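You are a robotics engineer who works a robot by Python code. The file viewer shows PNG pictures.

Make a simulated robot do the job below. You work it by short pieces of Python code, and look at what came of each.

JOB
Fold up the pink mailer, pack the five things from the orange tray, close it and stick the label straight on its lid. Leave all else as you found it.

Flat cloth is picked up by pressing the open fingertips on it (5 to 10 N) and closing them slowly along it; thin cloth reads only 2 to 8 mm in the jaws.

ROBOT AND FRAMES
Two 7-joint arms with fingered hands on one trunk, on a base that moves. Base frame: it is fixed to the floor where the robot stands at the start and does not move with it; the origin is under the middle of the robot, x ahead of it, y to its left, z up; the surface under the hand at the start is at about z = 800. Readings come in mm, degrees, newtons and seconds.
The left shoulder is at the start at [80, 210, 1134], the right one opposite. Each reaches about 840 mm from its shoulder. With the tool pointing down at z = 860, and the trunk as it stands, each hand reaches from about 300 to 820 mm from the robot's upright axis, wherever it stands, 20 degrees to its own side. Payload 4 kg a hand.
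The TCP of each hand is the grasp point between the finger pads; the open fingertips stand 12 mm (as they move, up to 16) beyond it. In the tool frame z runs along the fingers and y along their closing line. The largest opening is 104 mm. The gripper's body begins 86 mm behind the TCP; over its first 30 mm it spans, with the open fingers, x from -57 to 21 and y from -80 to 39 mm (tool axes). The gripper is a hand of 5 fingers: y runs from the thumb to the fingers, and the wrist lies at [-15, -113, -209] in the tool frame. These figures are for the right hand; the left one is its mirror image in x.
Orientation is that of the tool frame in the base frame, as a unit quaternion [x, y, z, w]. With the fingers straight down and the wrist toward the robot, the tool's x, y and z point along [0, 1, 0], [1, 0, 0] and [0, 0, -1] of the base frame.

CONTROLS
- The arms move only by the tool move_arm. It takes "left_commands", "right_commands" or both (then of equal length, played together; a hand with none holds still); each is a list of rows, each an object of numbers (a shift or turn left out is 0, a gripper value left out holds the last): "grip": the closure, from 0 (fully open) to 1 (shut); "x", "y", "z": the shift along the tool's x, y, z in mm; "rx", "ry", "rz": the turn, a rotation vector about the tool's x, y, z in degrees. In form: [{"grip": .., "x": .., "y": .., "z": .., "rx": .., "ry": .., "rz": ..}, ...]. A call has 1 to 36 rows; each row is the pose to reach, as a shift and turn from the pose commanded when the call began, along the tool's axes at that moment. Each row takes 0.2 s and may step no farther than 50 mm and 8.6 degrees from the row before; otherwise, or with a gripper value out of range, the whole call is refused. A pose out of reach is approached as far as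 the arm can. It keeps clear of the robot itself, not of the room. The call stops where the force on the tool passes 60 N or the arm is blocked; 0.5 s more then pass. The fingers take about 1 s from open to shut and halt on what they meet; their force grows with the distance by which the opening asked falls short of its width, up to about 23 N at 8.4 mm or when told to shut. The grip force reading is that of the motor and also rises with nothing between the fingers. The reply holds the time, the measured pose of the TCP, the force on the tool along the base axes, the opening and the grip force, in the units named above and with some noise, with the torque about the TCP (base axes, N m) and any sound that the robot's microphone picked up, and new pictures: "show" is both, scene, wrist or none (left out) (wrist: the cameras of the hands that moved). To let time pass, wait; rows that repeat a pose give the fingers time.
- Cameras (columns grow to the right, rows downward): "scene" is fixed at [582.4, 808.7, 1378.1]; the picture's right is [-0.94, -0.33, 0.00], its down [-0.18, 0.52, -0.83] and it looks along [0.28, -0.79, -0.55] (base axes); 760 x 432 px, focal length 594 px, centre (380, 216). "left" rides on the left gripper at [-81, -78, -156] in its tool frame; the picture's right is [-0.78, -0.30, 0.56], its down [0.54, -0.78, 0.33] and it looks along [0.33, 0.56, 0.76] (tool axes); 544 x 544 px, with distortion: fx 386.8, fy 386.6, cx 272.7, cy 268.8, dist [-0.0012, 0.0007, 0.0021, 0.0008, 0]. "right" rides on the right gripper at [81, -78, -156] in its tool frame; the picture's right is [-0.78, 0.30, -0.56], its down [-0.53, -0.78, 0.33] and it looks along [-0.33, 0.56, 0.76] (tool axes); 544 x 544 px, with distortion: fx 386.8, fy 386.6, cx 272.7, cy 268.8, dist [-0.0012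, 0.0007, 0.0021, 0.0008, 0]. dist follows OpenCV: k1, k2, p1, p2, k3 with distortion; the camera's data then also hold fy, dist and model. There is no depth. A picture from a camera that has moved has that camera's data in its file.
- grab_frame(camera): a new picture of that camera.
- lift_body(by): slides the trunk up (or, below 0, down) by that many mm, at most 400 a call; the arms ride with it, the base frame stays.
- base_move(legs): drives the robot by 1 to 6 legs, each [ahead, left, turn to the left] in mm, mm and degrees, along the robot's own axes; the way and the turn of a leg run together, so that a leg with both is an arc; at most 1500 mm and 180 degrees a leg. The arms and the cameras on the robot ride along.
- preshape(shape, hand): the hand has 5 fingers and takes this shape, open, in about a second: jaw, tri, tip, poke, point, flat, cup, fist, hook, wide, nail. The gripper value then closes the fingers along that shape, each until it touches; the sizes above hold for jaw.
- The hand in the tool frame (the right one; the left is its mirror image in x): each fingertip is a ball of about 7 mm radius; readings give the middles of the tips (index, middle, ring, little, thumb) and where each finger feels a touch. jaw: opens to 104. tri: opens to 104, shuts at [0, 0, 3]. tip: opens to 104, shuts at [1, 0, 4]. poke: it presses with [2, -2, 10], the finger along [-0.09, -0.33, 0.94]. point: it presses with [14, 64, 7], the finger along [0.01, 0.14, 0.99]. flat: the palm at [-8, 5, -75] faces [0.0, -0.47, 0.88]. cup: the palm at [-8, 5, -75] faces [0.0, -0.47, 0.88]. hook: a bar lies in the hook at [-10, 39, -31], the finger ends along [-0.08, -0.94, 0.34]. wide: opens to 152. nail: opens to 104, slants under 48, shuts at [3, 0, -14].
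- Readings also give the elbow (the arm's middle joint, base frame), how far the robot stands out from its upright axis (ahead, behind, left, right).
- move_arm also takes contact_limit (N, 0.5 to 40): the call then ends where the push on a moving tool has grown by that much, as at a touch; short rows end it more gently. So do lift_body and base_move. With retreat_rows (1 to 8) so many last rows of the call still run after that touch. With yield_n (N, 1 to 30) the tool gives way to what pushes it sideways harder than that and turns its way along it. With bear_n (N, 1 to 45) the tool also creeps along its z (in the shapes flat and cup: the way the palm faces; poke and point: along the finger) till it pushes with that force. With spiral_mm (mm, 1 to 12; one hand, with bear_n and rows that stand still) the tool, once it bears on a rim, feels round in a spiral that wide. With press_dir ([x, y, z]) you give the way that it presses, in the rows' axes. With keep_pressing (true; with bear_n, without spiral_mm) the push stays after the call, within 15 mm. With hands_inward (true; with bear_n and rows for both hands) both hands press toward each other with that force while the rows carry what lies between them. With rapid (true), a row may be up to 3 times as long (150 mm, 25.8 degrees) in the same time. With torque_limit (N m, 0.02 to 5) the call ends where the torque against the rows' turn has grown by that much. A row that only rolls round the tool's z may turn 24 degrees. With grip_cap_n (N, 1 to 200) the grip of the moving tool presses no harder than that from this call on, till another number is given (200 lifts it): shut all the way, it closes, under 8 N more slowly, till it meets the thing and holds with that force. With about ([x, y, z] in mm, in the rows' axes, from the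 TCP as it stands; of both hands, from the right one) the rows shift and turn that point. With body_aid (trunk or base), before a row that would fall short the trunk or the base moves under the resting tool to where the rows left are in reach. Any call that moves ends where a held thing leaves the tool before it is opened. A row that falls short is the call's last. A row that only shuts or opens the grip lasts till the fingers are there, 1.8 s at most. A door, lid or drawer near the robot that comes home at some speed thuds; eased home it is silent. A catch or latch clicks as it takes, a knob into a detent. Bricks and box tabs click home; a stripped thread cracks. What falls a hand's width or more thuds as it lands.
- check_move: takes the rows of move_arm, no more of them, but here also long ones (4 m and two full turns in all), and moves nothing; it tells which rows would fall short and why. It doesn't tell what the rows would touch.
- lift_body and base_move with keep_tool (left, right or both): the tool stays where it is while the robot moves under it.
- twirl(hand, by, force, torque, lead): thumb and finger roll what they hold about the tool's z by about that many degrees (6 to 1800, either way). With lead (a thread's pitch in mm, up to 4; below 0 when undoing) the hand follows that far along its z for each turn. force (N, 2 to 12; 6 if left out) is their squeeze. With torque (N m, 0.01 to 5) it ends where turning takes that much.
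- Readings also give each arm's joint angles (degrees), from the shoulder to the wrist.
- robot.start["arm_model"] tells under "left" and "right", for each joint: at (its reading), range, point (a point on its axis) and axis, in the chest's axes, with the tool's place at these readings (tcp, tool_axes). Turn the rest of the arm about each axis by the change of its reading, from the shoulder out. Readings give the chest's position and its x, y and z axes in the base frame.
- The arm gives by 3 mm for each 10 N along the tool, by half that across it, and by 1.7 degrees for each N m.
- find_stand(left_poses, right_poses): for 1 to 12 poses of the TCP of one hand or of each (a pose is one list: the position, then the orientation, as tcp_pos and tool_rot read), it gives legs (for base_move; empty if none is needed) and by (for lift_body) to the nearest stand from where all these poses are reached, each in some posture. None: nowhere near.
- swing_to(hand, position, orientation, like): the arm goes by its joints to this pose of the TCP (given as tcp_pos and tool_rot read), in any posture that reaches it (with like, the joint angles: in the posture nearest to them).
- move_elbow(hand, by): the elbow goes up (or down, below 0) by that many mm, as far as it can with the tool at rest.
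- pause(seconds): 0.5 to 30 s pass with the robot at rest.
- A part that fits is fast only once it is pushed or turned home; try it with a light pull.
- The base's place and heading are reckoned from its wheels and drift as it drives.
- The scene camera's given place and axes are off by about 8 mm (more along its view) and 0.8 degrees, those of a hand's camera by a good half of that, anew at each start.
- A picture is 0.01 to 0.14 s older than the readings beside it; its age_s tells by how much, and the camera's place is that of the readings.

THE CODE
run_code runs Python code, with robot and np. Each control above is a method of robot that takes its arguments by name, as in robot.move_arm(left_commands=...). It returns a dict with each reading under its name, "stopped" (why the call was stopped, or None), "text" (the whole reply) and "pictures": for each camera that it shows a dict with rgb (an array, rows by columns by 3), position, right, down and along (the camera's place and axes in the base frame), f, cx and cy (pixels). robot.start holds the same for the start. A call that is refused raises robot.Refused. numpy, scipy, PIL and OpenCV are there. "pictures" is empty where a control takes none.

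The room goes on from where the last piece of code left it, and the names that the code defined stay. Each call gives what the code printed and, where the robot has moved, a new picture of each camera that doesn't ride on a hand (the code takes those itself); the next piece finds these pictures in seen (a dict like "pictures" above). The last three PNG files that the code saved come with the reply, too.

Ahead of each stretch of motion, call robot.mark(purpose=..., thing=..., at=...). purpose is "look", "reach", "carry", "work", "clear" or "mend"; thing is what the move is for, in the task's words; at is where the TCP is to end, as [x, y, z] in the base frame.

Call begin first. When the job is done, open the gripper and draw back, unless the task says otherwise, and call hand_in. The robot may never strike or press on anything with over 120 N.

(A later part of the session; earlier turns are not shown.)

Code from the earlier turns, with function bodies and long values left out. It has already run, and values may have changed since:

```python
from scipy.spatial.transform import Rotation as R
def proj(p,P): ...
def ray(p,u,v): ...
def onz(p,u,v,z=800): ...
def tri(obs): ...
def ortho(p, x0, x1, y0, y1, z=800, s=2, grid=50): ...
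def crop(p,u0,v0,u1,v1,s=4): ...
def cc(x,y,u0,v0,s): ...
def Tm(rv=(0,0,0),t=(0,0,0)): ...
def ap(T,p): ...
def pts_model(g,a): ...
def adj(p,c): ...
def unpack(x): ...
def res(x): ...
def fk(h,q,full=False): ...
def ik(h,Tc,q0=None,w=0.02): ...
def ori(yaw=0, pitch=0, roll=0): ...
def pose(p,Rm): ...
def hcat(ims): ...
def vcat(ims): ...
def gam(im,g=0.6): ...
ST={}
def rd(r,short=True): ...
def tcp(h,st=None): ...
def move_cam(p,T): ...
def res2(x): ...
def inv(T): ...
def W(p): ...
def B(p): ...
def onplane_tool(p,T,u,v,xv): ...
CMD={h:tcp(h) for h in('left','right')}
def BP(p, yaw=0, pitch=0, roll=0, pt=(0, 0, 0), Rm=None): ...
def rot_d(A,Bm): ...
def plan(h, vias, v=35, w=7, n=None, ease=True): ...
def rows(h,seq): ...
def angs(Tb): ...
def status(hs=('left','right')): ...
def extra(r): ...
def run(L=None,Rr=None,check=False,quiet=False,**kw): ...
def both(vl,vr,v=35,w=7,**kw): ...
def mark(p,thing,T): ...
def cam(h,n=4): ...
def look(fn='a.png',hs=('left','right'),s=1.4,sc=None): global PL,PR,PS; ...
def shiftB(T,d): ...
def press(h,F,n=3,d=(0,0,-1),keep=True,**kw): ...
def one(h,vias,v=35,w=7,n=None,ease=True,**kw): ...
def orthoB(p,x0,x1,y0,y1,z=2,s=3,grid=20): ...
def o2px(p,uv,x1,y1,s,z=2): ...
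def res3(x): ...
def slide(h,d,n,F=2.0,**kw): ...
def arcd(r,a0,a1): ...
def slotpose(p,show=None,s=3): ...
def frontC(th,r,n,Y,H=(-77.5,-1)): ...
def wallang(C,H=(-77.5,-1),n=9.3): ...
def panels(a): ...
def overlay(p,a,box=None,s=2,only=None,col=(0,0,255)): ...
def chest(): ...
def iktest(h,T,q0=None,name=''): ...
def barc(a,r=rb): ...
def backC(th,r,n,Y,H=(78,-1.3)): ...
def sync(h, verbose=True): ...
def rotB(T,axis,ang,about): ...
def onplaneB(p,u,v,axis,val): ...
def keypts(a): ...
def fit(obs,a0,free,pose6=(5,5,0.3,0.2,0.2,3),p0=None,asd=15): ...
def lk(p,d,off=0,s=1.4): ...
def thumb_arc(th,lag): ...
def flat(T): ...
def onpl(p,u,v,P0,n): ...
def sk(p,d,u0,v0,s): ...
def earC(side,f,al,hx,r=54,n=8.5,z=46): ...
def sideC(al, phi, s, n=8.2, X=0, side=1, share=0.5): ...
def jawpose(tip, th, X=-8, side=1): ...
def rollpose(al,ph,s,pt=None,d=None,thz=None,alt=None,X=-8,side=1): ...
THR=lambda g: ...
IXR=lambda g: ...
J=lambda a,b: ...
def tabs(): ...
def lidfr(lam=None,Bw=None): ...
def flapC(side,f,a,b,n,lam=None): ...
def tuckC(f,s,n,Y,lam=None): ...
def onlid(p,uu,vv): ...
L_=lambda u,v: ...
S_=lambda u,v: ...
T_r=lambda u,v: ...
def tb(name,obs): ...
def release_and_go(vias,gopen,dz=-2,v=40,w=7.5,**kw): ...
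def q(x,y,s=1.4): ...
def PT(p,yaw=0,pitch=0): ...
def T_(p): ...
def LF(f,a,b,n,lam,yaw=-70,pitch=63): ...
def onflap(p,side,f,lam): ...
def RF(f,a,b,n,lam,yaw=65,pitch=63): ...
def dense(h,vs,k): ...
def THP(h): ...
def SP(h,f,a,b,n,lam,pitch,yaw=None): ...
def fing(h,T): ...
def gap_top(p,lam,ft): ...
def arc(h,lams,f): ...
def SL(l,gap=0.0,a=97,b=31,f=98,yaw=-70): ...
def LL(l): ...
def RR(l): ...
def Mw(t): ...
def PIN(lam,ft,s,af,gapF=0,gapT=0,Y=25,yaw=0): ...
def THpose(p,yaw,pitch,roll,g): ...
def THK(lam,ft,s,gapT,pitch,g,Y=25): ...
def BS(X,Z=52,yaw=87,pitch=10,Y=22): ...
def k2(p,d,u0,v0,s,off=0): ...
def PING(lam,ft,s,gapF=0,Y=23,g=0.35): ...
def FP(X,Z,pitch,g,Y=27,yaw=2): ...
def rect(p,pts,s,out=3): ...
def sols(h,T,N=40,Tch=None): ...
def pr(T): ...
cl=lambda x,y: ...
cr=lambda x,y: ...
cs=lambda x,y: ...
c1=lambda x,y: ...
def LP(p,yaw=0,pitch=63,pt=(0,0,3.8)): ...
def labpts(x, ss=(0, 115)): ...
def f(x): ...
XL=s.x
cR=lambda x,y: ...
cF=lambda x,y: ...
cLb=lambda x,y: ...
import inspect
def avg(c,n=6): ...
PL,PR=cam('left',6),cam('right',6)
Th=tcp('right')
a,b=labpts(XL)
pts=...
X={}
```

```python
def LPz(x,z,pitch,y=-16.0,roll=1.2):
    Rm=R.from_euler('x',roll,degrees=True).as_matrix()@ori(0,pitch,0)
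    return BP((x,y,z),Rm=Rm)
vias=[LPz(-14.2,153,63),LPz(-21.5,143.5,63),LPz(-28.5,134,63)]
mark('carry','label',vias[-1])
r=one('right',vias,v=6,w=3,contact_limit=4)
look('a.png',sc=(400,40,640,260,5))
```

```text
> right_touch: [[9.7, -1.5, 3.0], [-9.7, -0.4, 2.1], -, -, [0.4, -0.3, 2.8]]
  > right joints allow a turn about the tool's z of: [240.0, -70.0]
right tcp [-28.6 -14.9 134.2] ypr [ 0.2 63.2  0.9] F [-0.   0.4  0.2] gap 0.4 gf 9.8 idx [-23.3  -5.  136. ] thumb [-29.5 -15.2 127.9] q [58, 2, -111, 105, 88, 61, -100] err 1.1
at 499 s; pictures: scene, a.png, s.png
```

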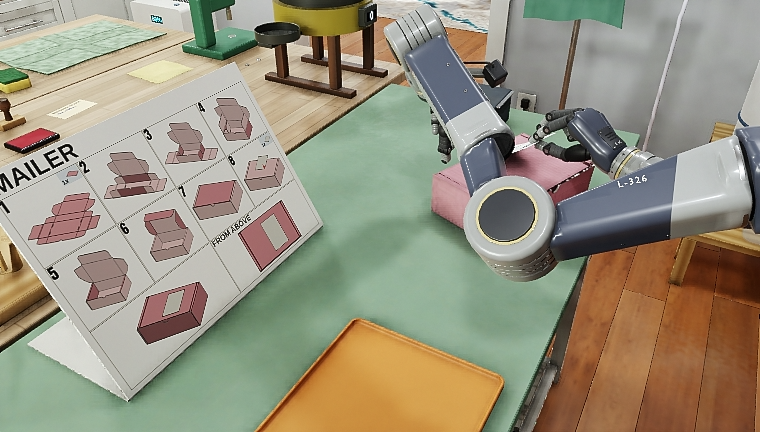

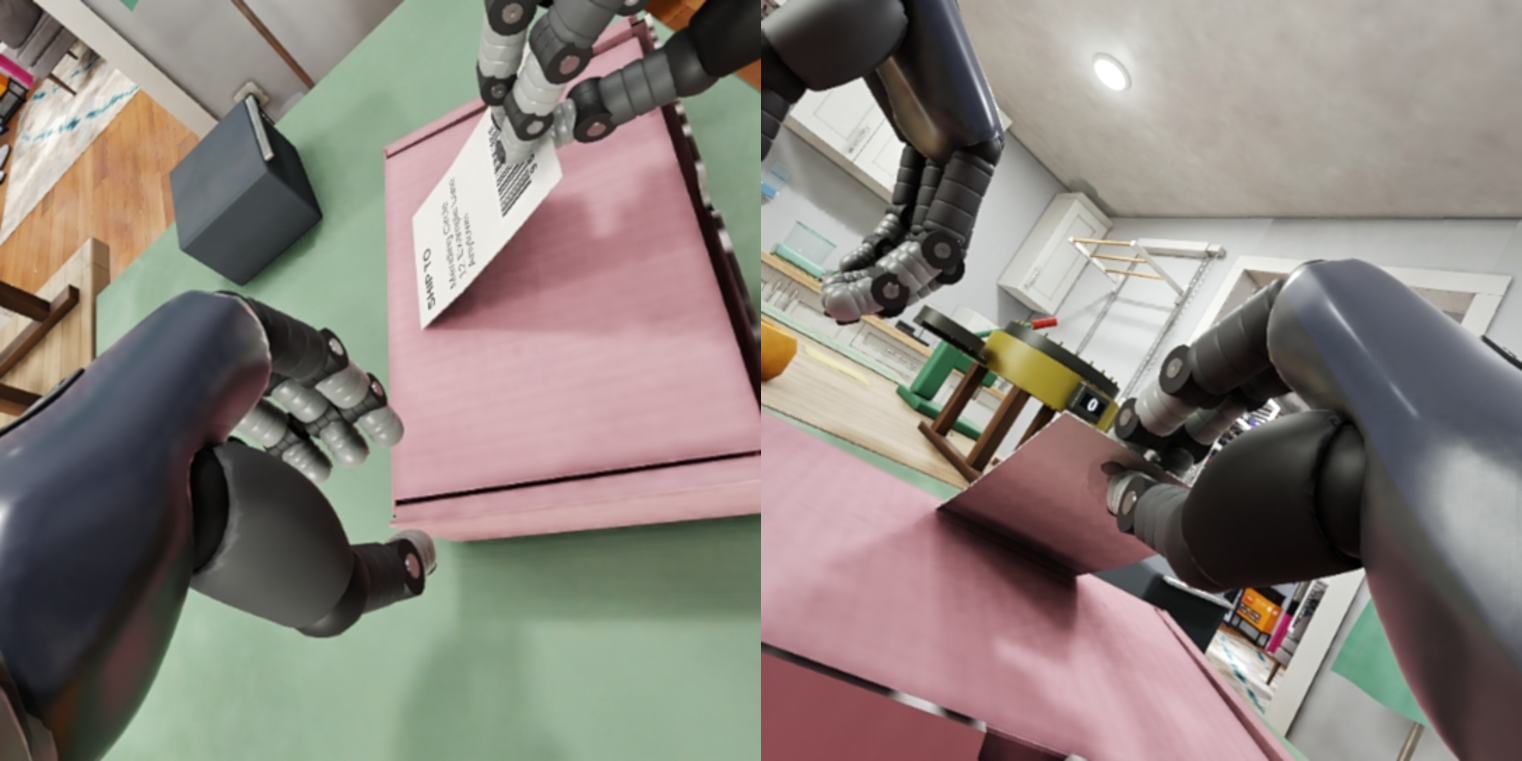

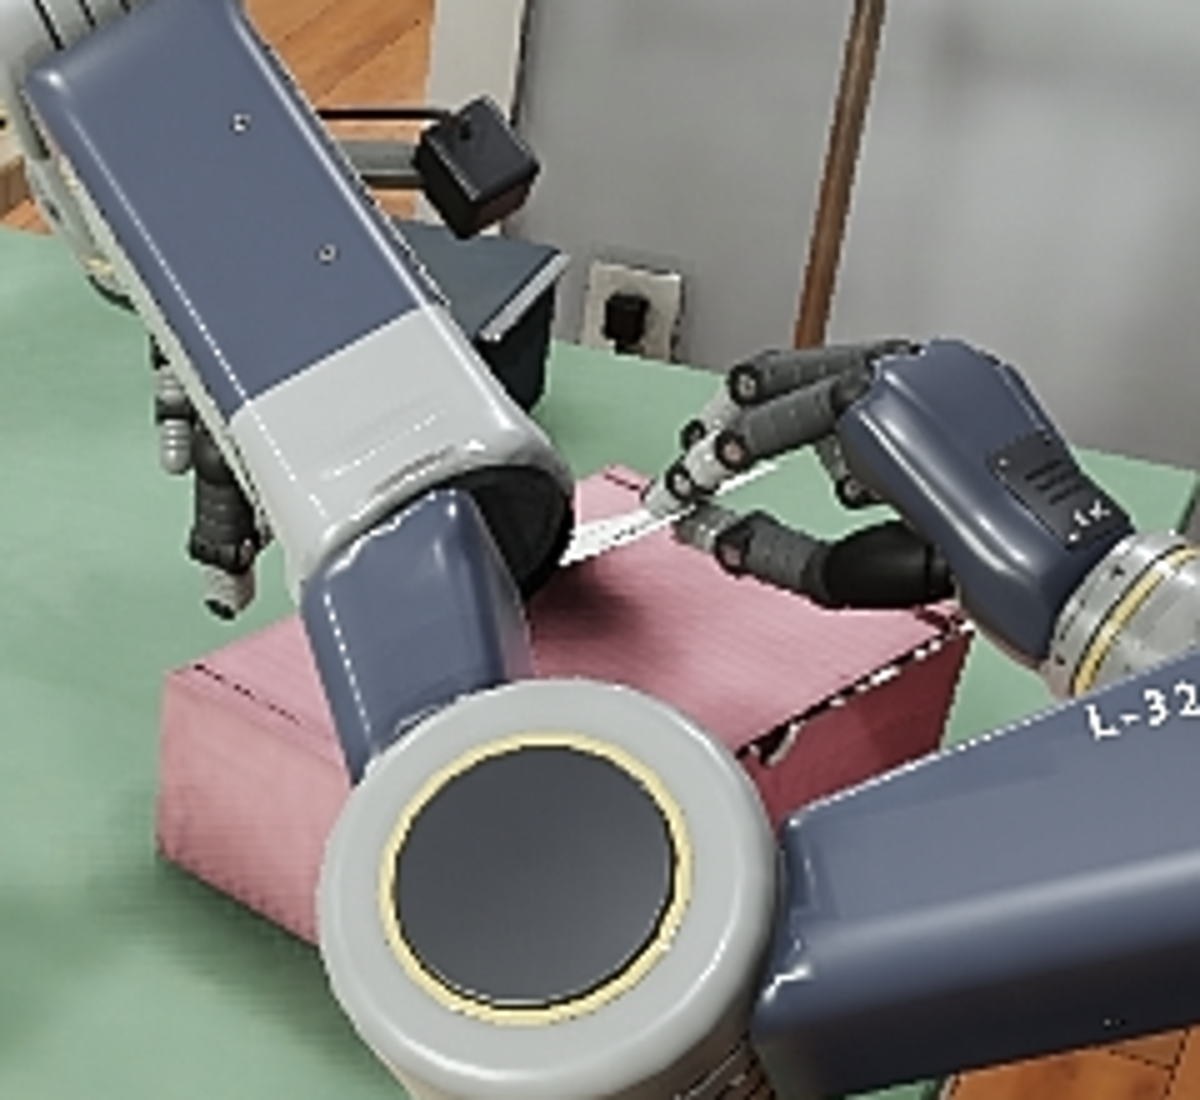

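```python
orthoB(PL,-110,110,-150,150,z=75,s=4).save('a.png')
for k,l,r_ in (('FL',(422,329),(936-761,510)),('FR',(412,218),(1077-761,576)),('NL',(563,176),(1066-761,411))):
    x,e=tri([(PL,*q(*l)),(PR,*q(*r_))]); print(k,B(x),np.round(e,1), onplaneB(PL,*q(*l),2,75))
```

```text
FL [55.  24.7 74.3] [1. 1.] [54.9 23.9 75. ]
FR [ 57.9 -51.2  74.9] [0.8 0.8] [ 58.  -52.3  75. ]
NL [-39.2  22.4 138.8] [0.9 0.9] [-28.9 -36.8  75. ]
at 499 s; pictures: a.png
```

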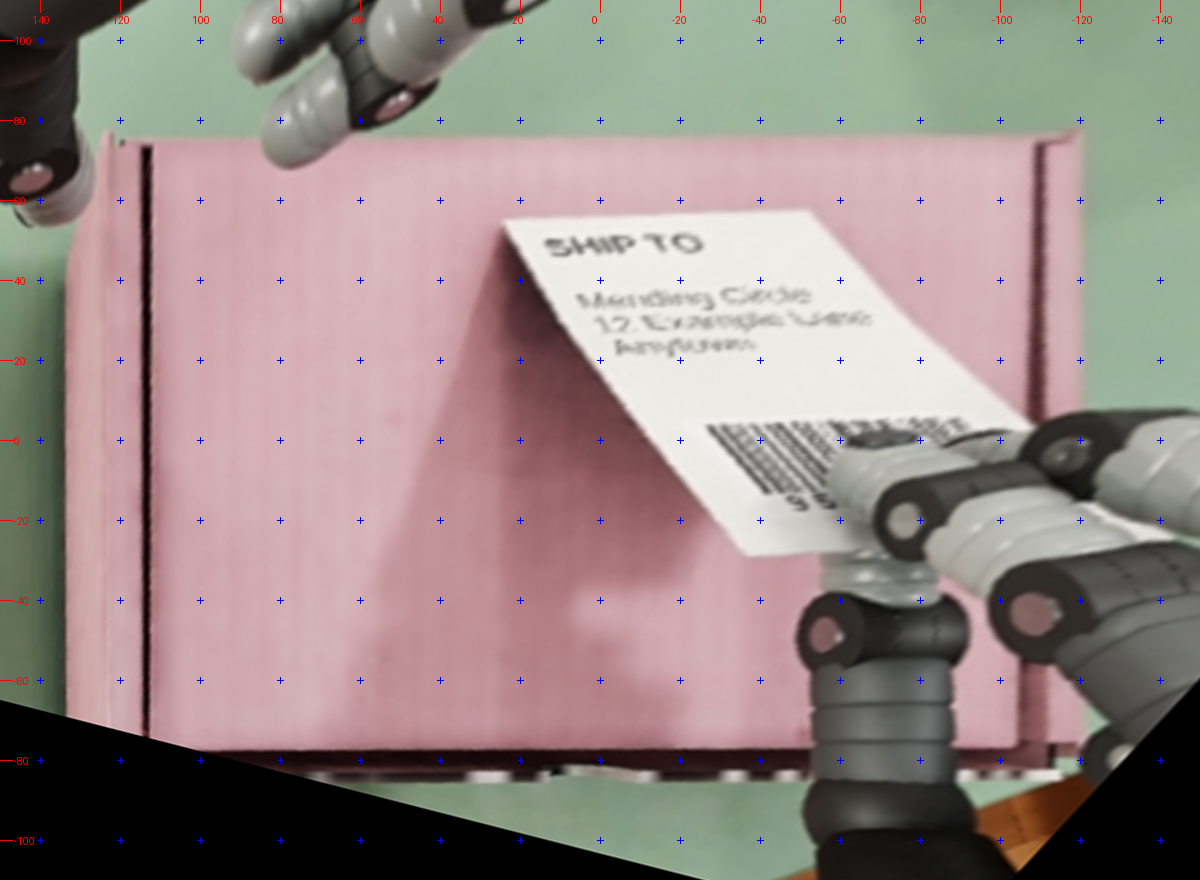

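```python
def LPz(x,z,pitch,y=-16.3,roll=0.8,yaw=-1.3):
    Rm=R.from_euler('x',roll,degrees=True).as_matrix()@ori(yaw,pitch,0)
    return BP((x,y,z),Rm=Rm)
vias=[LPz(-34.5,124,63),LPz(-39,113,62.5)]
mark('carry','label',vias[-1])
r=one('right',vias,v=6,w=3,contact_limit=4)
look('a.png')
orthoB(PL,-110,110,-150,150,z=75,s=4).save('b.png')
```

```text
> right_touch: [[9.1, -1.5, 3.0], [-10.5, -0.3, 2.2], -, -, [-0.5, -0.7, 2.8]]
  > right joints allow a turn about the tool's z of: [240.0, -80.0]
right tcp [-39.6 -15.4 113.5] ypr [-1.2 62.6  0.8] F [-0.3  0.5  0.2] gap 0.4 gf 10.2 idx [-34.1  -5.7 115.2] thumb [-40.6 -15.7 107.2] q [57, 5, -115, 102, 88, 68, -96] err 1.2
at 500 s; pictures: scene, a.png, b.png
```

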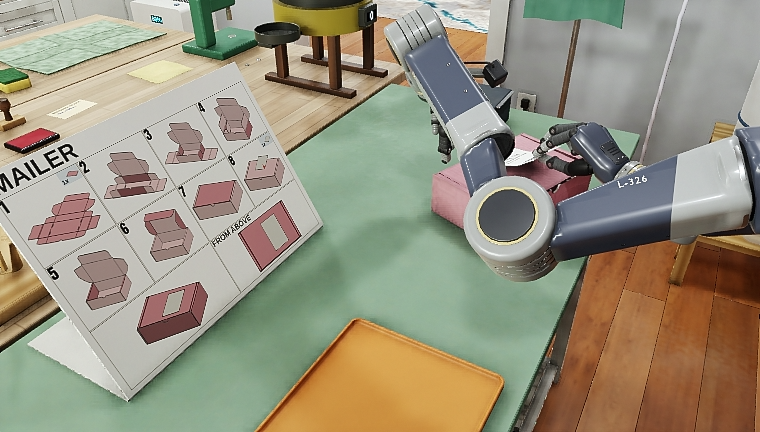

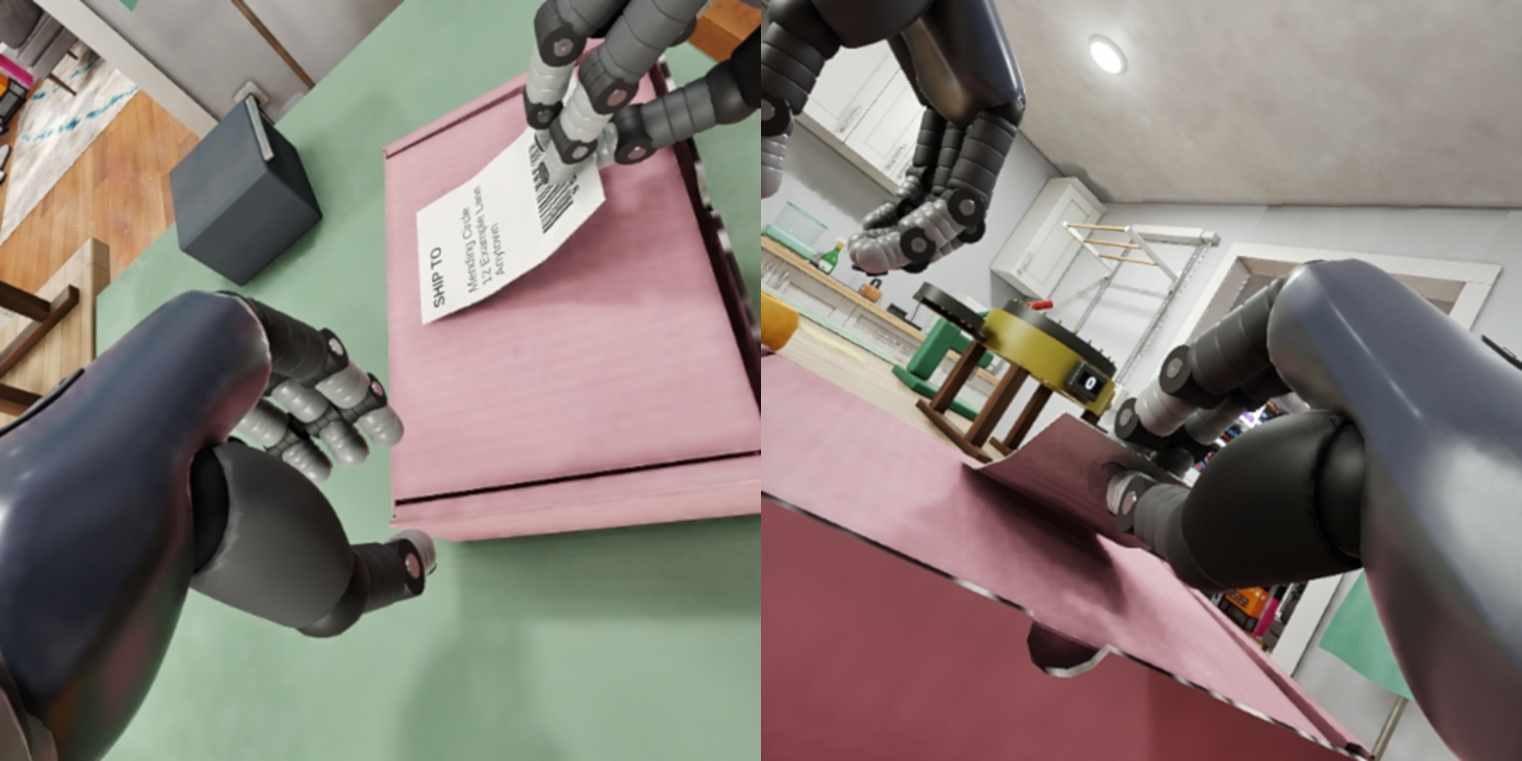

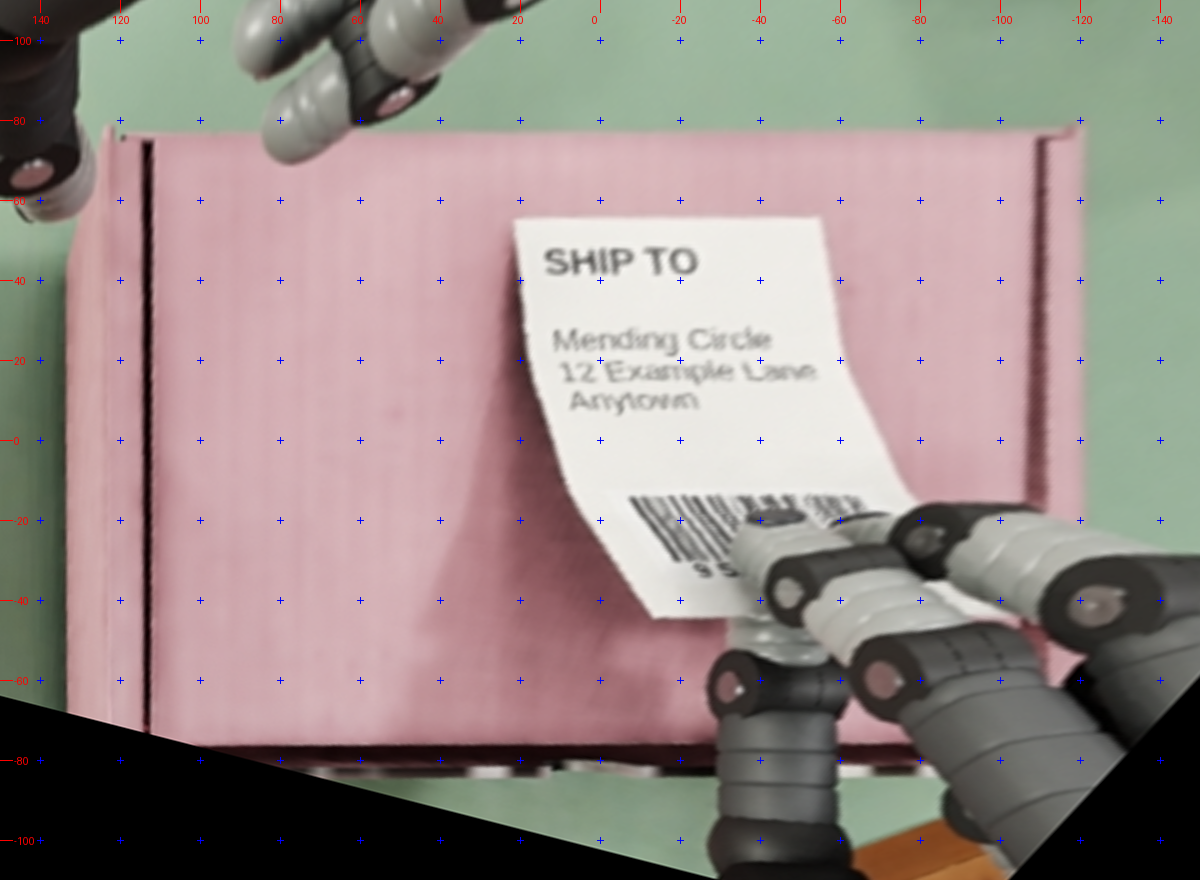

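```python
Tl=tcp('left'); tl=ap(inv(Tl),ST['left_fingertips']); print('left tips tool',tl)
Tr=tcp('right'); tr=ap(inv(Tr),ST['right_fingertips']); print('right tips tool',tr)
def lidZ(x): return 74+x*(5/153)
# level the three touching tips (index, middle, thumb) on the sloping lid
from scipy.optimize import least_squares
def LR(yaw):
    def f(a):
        P=tl@ori(yaw,a[0],a[1]).T; h=P[:,2]-P[:,0]*5/153
        return [h[0]-h[1],h[0]-h[4]]
    a=least_squares(f,[0,0]).x; P=tl@ori(yaw,*a).T
    return a,P,P[:,2]-P[:,0]*5/153
a,P,hh=LR(-70); print(a,P,hh)
LA=a
def LPp(x,y,dz,yaw=-70): return BP((x,y,lidZ(x)+7-hh[0]+dz),yaw,*LA)
vl=[BP((36,50,118),-70,LA[0]/2,LA[1]/2),LPp(33,-12,16),LPp(33,-17,7)]
vr=[LPz(-41.3,105,61.8),LPz(-42.3,100,61)]
n=len(plan('left',vl,22,6))
run(plan('left',vl,22,6),plan('right',vr,n=n),check=True)
sv=dict(CMD)
def chk(h,vs):
    r=robot.check_move(**{h+'_commands':rows(h,plan(h,vs,30,7))}); print(r['text'][:400])
chk('left',vl+[LPp(33,-17,0),LPp(-56,-17,0)])
chk('right',vr+[LPz(-62,107,60),BP((-100,-20,108),0,55),BP((-112,-25,80),0,48),BP((-100,-25,46),0,45)])
```

```text
left tips tool [[-750.9   83.2  934.2]
 [-734.7   79.9  933.9]
 [-717.3   76.5  937.6]
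 [-703.9   71.1  949.5]
 [-737.7  127.3  934.8]]
right tips tool [[ -231.8 -1068.8   -90.9]
 [ -240.7 -1077.4  -105.9]
 [ -258.3 -1140.9   -81.6]
 [ -265.4 -1149.3   -88.3]
 [ -245.6 -1072.1   -93.3]]
[1.7 0.8] [[-655.6 -356.3 -941.7]
 [-641.5 -347.7 -941.2]
 [-626.3 -338.7 -944.8]
 [-615.3 -329.3 -956.7]
 [-628.2 -393.3 -940.8]] [-920.2 -920.2 -924.4 -936.6 -920.2]
CHECK 47 left hand would fall short: row 22, 23, 24, 25, 26, 27, 28, 29, 30, 31, 32, 33, 34, 35, 36 (row 22: the arm would meet the robot's body; short by 10.0 mm and 0.0 degrees; no clear posture reaches the last pose from here; with body_aid the robot looks for a place from which the rows are in reach)
left fingertips at the last pose, as now bent (base frame): [[681.0, -142.0, 1690.0], [698.0, -146.0, 1690.0], [714.0, -149.0, 1694.0], [728.0, -154.0, 1707.0], [695.0, -98.0, 1690.0]]
right fingertips at the last pose, as now bent (base frame): [[620.0, -101.0, 905.0], [610.0, -117.0, 906.0], [547.0, -97.0, 929.0], [537.0, -104.0, 931.0], [610.0, -105.0, 897.0]]
Traceback (most recent call last):
  File "code241", line 22, in <module>
    chk('left',vl+[LPp(33,-17,0),LPp(-56,-17,0)])
    ~~~^^^^^^^^^^^^^^^^^^^^^^^^^^^^^^^^^^^^^^^^^^
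  File "code241", line 21, in chk
    r=robot.check_move(**{h+'_commands':rows(h,plan(h,vs,30,7))}); print(r['text'][:400])
Refused: the rows must be a list of 1 to 36 entries
at 500 s; pictures: scene
```

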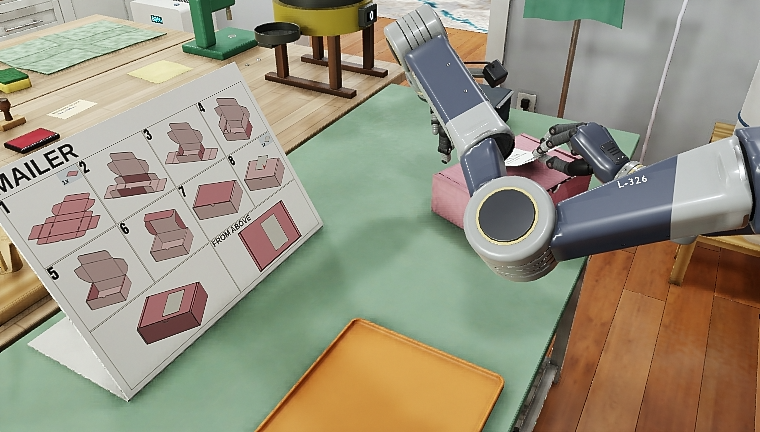

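```python
tl=np.array(ST['left_fingertips'],float); print(tl); print(ST['right_fingertips'])
a,P,hh=LR(-70); print(a,P,hh)
LA=a
vl=[BP((36,50,118),-70,LA[0]/2,LA[1]/2),LPp(33,-12,16),LPp(33,-17,7)]
vr=[LPz(-41.3,105,61.8),LPz(-42.3,100,61)]
print([np.round(B(T[:3,3]),1) for T in vl])
n=len(plan('left',vl,22,6))
run(plan('left',vl,22,6),plan('right',vr,n=n),check=True)
chk('left',vl+[LPp(33,-17,0),LPp(-56,-17,0)])
chk('right',vr+[LPz(-62,107,60),BP((-100,-20,108),0,55),BP((-112,-25,80),0,48),BP((-100,-25,46),0,45)])
```

```text
[[ -5.4  22.3   3.5]
 [ 11.1  22.7   3.8]
 [ 28.8  23.    0. ]
 [ 42.9  26.  -11.9]
 [ -0.2 -23.4   2.9]]
[[9.9, 3.8, 4.0], [-9.5, 5.1, 3.2], [-24.7, -5.1, -64.6], [-36.7, -6.0, -69.1], [-0.4, -6.1, 2.0]]
[1.5 2.8] [[  2.7 -22.8  -3.2]
 [ 18.4 -17.6  -2.7]
 [ 34.9 -11.8   2. ]
 [ 48.5  -9.7  14.6]
 [ -8.   21.9  -3.5]] [-3.3 -3.3  0.9 13.1 -3.3]
[array([ 36.,  50., 118.]), array([ 33. , -12. , 101.3]), array([ 33. , -17. ,  92.3])]
CHECK 9 every row is in reach
left fingertips at the last pose, as now bent (base frame): [[666.0, -165.0, 890.0], [683.0, -169.0, 891.0], [699.0, -172.0, 895.0], [713.0, -177.0, 908.0], [680.0, -121.0, 890.0]]
right fingertips at the last pose, as now bent (base frame): [[620.0, -101.0, 902.0], [610.0, -117.0, 903.0], [547.0, -97.0, 927.0], [536.0, -104.0, 928.0], [609.0, -105.0, 894.0]]
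every row is in reach
left fingertips at the last pose, as now bent (base frame): [[589.0, -120.0, 880.0], [605.0, -124.0, 881.0], [622.0, -127.0, 886.0], [636.0, -132.0, 898.0], [603.0, -76.0, 880.0]]
every row is in reach
right fingertips at the last pose, as now bent (base frame): [[566.0, -79.0, 846.0], [556.0, -96.0, 847.0], [501.0, -81.0, 888.0], [491.0, -89.0, 891.0], [554.0, -83.0, 840.0]]
at 500 s; pictures: scene
```

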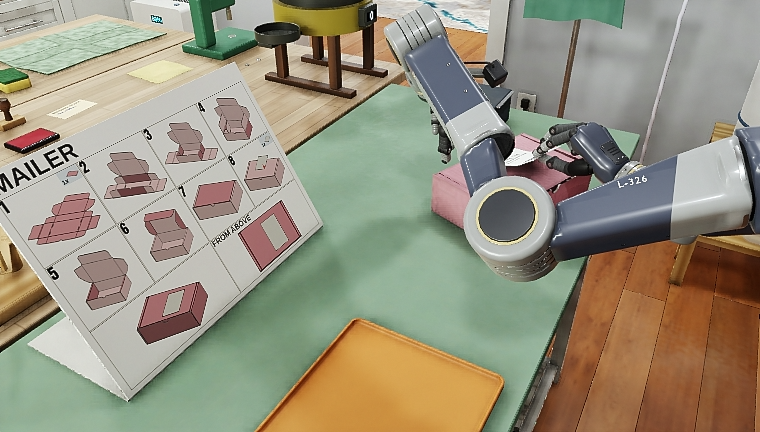

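```python
mark('reach','label',vl[-1])
r=run(plan('left',vl,22,6),plan('right',vr,n=n))
look('a.png',sc=(400,40,640,260,5))
orthoB(PL,-110,110,-150,150,z=75,s=4).save('b.png')
```

```text
> right_touch: [[7.6, -1.6, 2.3], [-10.3, 0.0, 1.7], -, -, [0.1, -1.0, 2.3]]
  > left joints allow a turn about the tool's z of: [70.0, -190.0]
  > right joints allow a turn about the tool's z of: [240.0, -80.0]
left tcp [ 33.2 -16.1  93.8] ypr [-70.2   1.4   2.4] F [-0.7 -0.3 -0.5] gap 31.9 gf 0.0 idx [ 35.8 -39.   90.7] thumb [25.2  5.8 90.4] q [14, 66, -59, 71, 74, -74, -35] err 1.7
right tcp [-42.  -16.4  99.7] ypr [-1.3 61.1  0.6] F [-0.6  0.3  0.2] gap 0.3 gf 9.3 idx [-36.4  -6.6 101.2] thumb [-43.2 -16.7  93.4] q [57, 7, -116, 102, 90, 70, -96] err 0.4
at 503 s; pictures: scene, a.png, s.png, b.png
```

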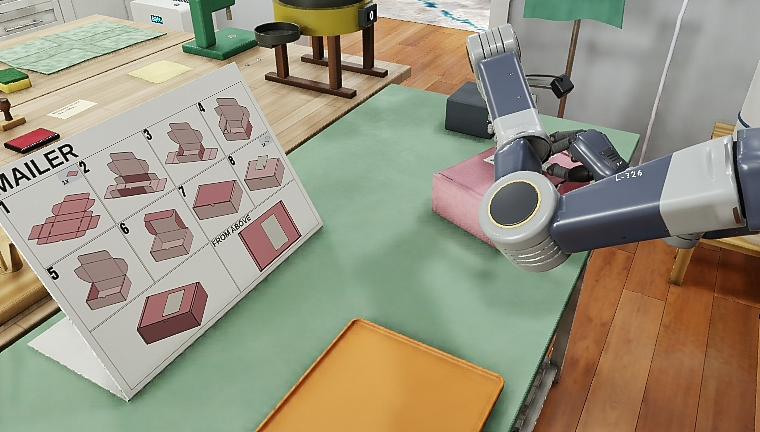

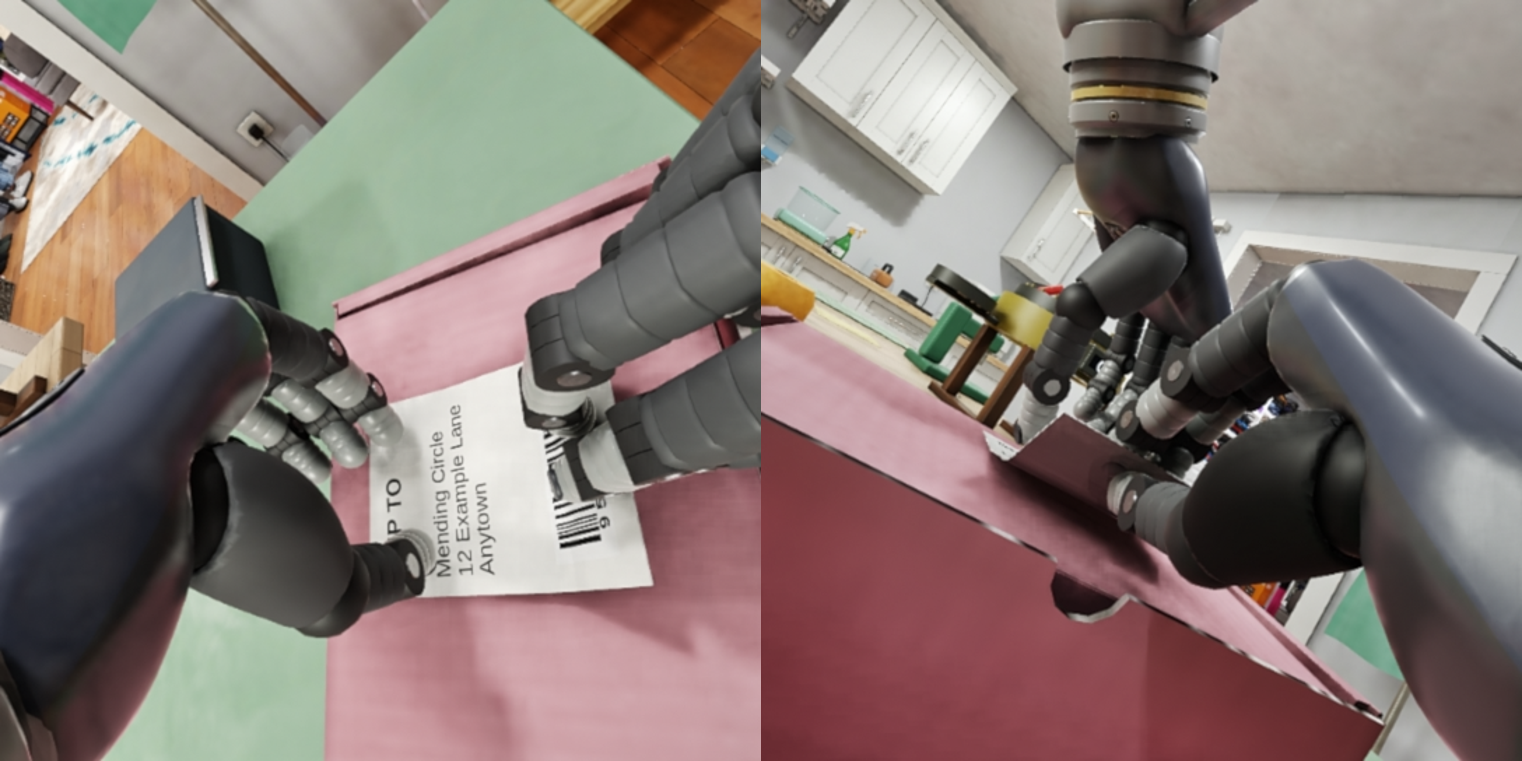

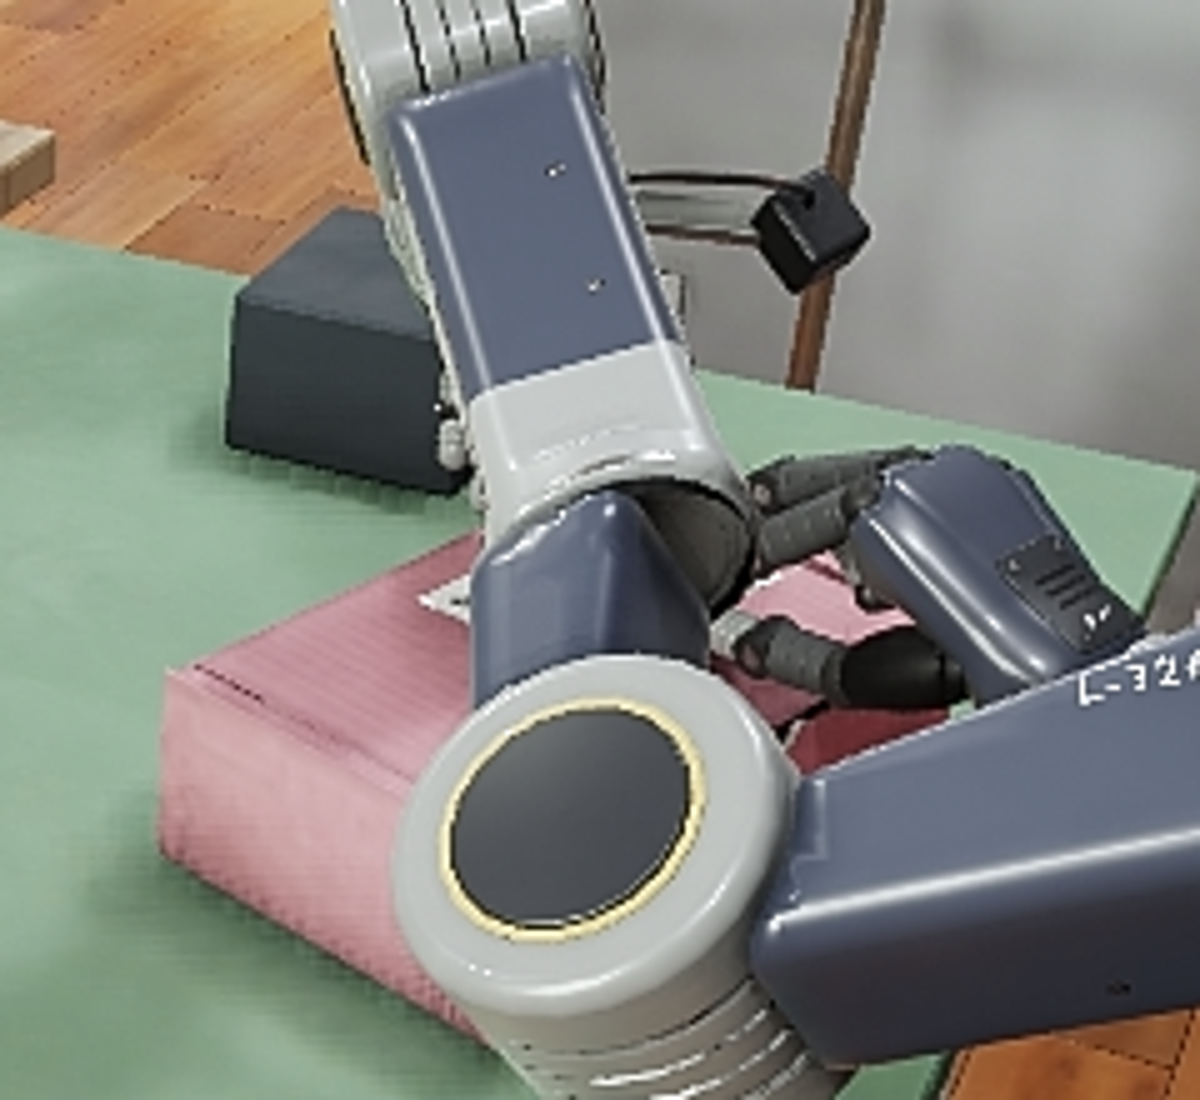

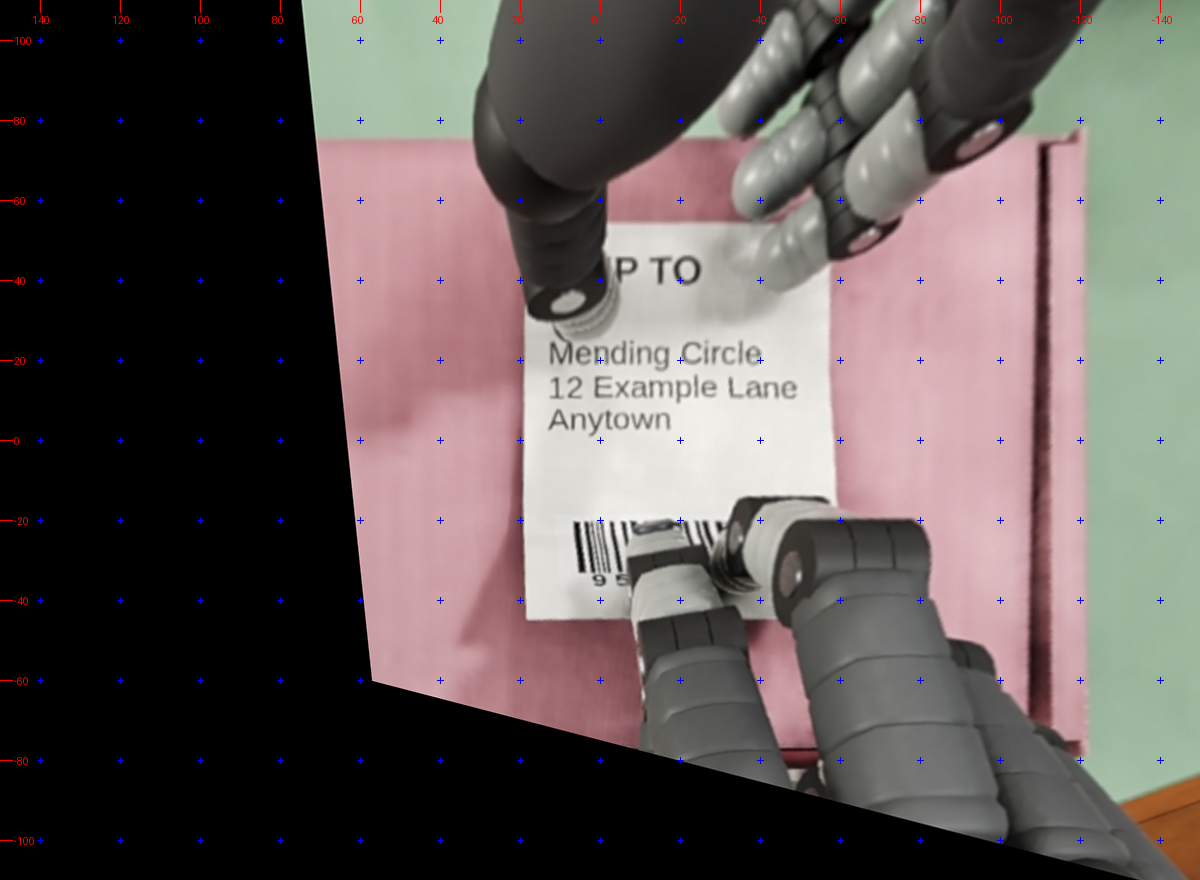

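```python
T=LPp(32,-17,-4)
mark('work','label',LPp(32,-17,-1))
r=one('left',[T],n=4,ease=False,contact_limit=2)
sync('left')
r=press('left',7,n=3)
look('a.png')
```

```text
> right_touch: [[7.2, -1.0, 3.4], [-10.3, -0.4, 1.6], -, -, [-0.5, -1.0, 3.0]]
  > left joints allow a turn about the tool's z of: [70.0, -190.0]
  > stopped in row 4 (left hand): the force on the tool changed by as much as was asked; the commanded pose now lies on the row's line, as far along as the tool got
STOPPED stopped in row 4 (left hand): the force on the tool changed by as much as was asked; the commanded pose now lies on the row's line, as far along as the tool got
left tcp [ 31.2 -16.8  87.7] ypr [-70.2   1.4   2.4] F [-0.4  0.3 -0.2] gap 31.9 gf 0.1 idx [ 33.9 -39.6  84.6] thumb [23.3  5.1 84.3] q [14, 65, -60, 71, 74, -74, -35] err 0.0
sync left cmd-measured [ 1.1 -0.1 -1.6] 0.39 cmd-tracked [ 1.1 -0.1 -1.6] 0.39
  > left_mean force: [-0.57, 0.36, 5.3]
  > left_still pressing with: 7
  > left_touch: [-, -, -, -, [-3.8, -27.3, 12.2]]
  > right_mean force: [0.44, -0.3, -0.2]
  > right_touch: [[7.4, -0.6, 1.7], [-9.4, -0.1, 1.6], -, -, [0.4, -1.5, 3.8]]
  > left joints allow a turn about the tool's z of: [70.0, -190.0]
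left tcp [ 31.6 -16.4  87.2] ypr [-69.9   1.3   2.6] F [0.1 0.6 6.9] gap 32.1 gf 0.0 idx [ 34.4 -39.3  84. ] thumb [23.6  5.5 83.8] q [14, 65, -60, 71, 74, -74, -35] err 0.0
at 505 s; pictures: scene, a.png
```

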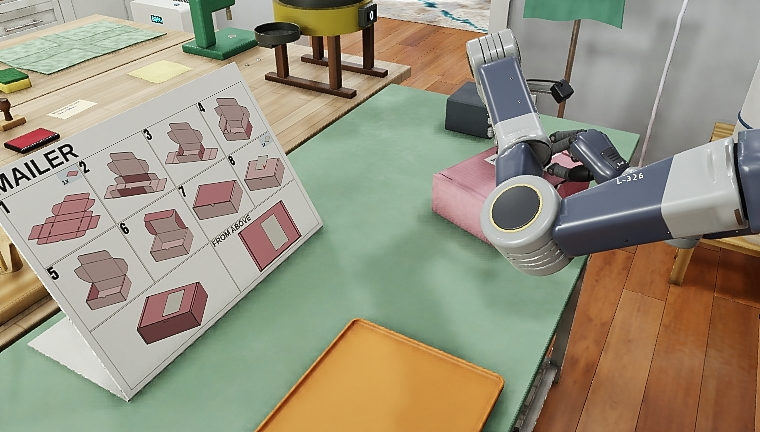

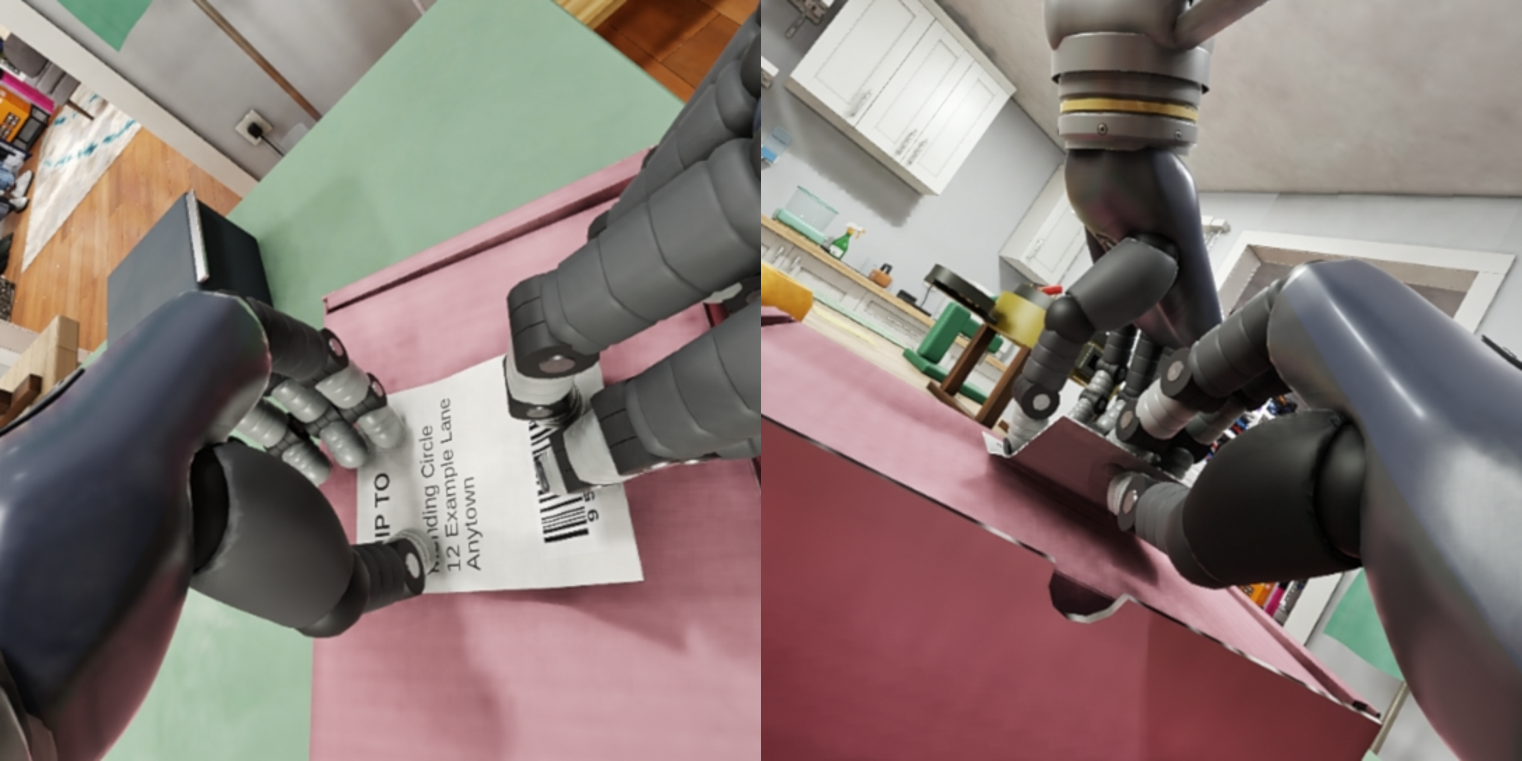

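```python
seq=[(LPz(-42.8,103,61),0.92),(LPz(-45,106.5,61),0.85),(LPz(-54,107.5,60.5),0.85),(LPz(-68,108,59),0.85),(BP((-86,-18,108),-1,57),0.85),(BP((-103,-20,105),0,54),0.85),(BP((-113,-23,91),0,51),0.85),(BP((-115,-25,72),0,48),0.85),(BP((-113,-25,56),0,46),0.85),(BP((-110,-25,48),0,45),0.85)]
run(None,seq,check=True)
mark('clear','label',seq[-1][0])
r=run(None,seq,grip_cap_n=200)
status(['left'])
look('a.png',sc=(400,40,640,260,5))
orthoB(PL,-110,110,-150,150,z=75,s=4).save('b.png')
```

```text
CHECK 10 every row is in reach
right fingertips at the last pose, as now bent (base frame): [[556.0, -76.0, 848.0], [547.0, -92.0, 849.0], [492.0, -77.0, 890.0], [482.0, -85.0, 893.0], [544.0, -80.0, 842.0]]
  > left_still pressing with: 7
  > left_touch: [-, -, -, -, [-4.1, -26.7, 12.0]]
  > right_touch: [-, [-7.7, 34.4, -0.5], -, -, -]
  > right joints allow a turn about the tool's z of: [250.0, -70.0]
right tcp [-109.8  -25.8   47.2] ypr [ 0.1 45.  -0.2] F [-0.2 -0.6 -0.2] gap 18.0 gf 0.0 idx [-96.6 -16.6  54.9] thumb [-118.8  -26.1   33.9] q [53, 16, -130, 110, 110, 90, -99] err 1.1
left tcp [ 33.3 -16.9  87. ] ypr [-69.8   1.3   2.6] F [-2.7 -1.2  6.3] gap 32.9 gf 0.1 idx [ 36.  -39.7  83.8] thumb [25.4  4.7 83. ] q [13, 65, -60, 71, 74, -74, -35] err 1.7
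at 507 s; pictures: scene, a.png, s.png, b.png
```

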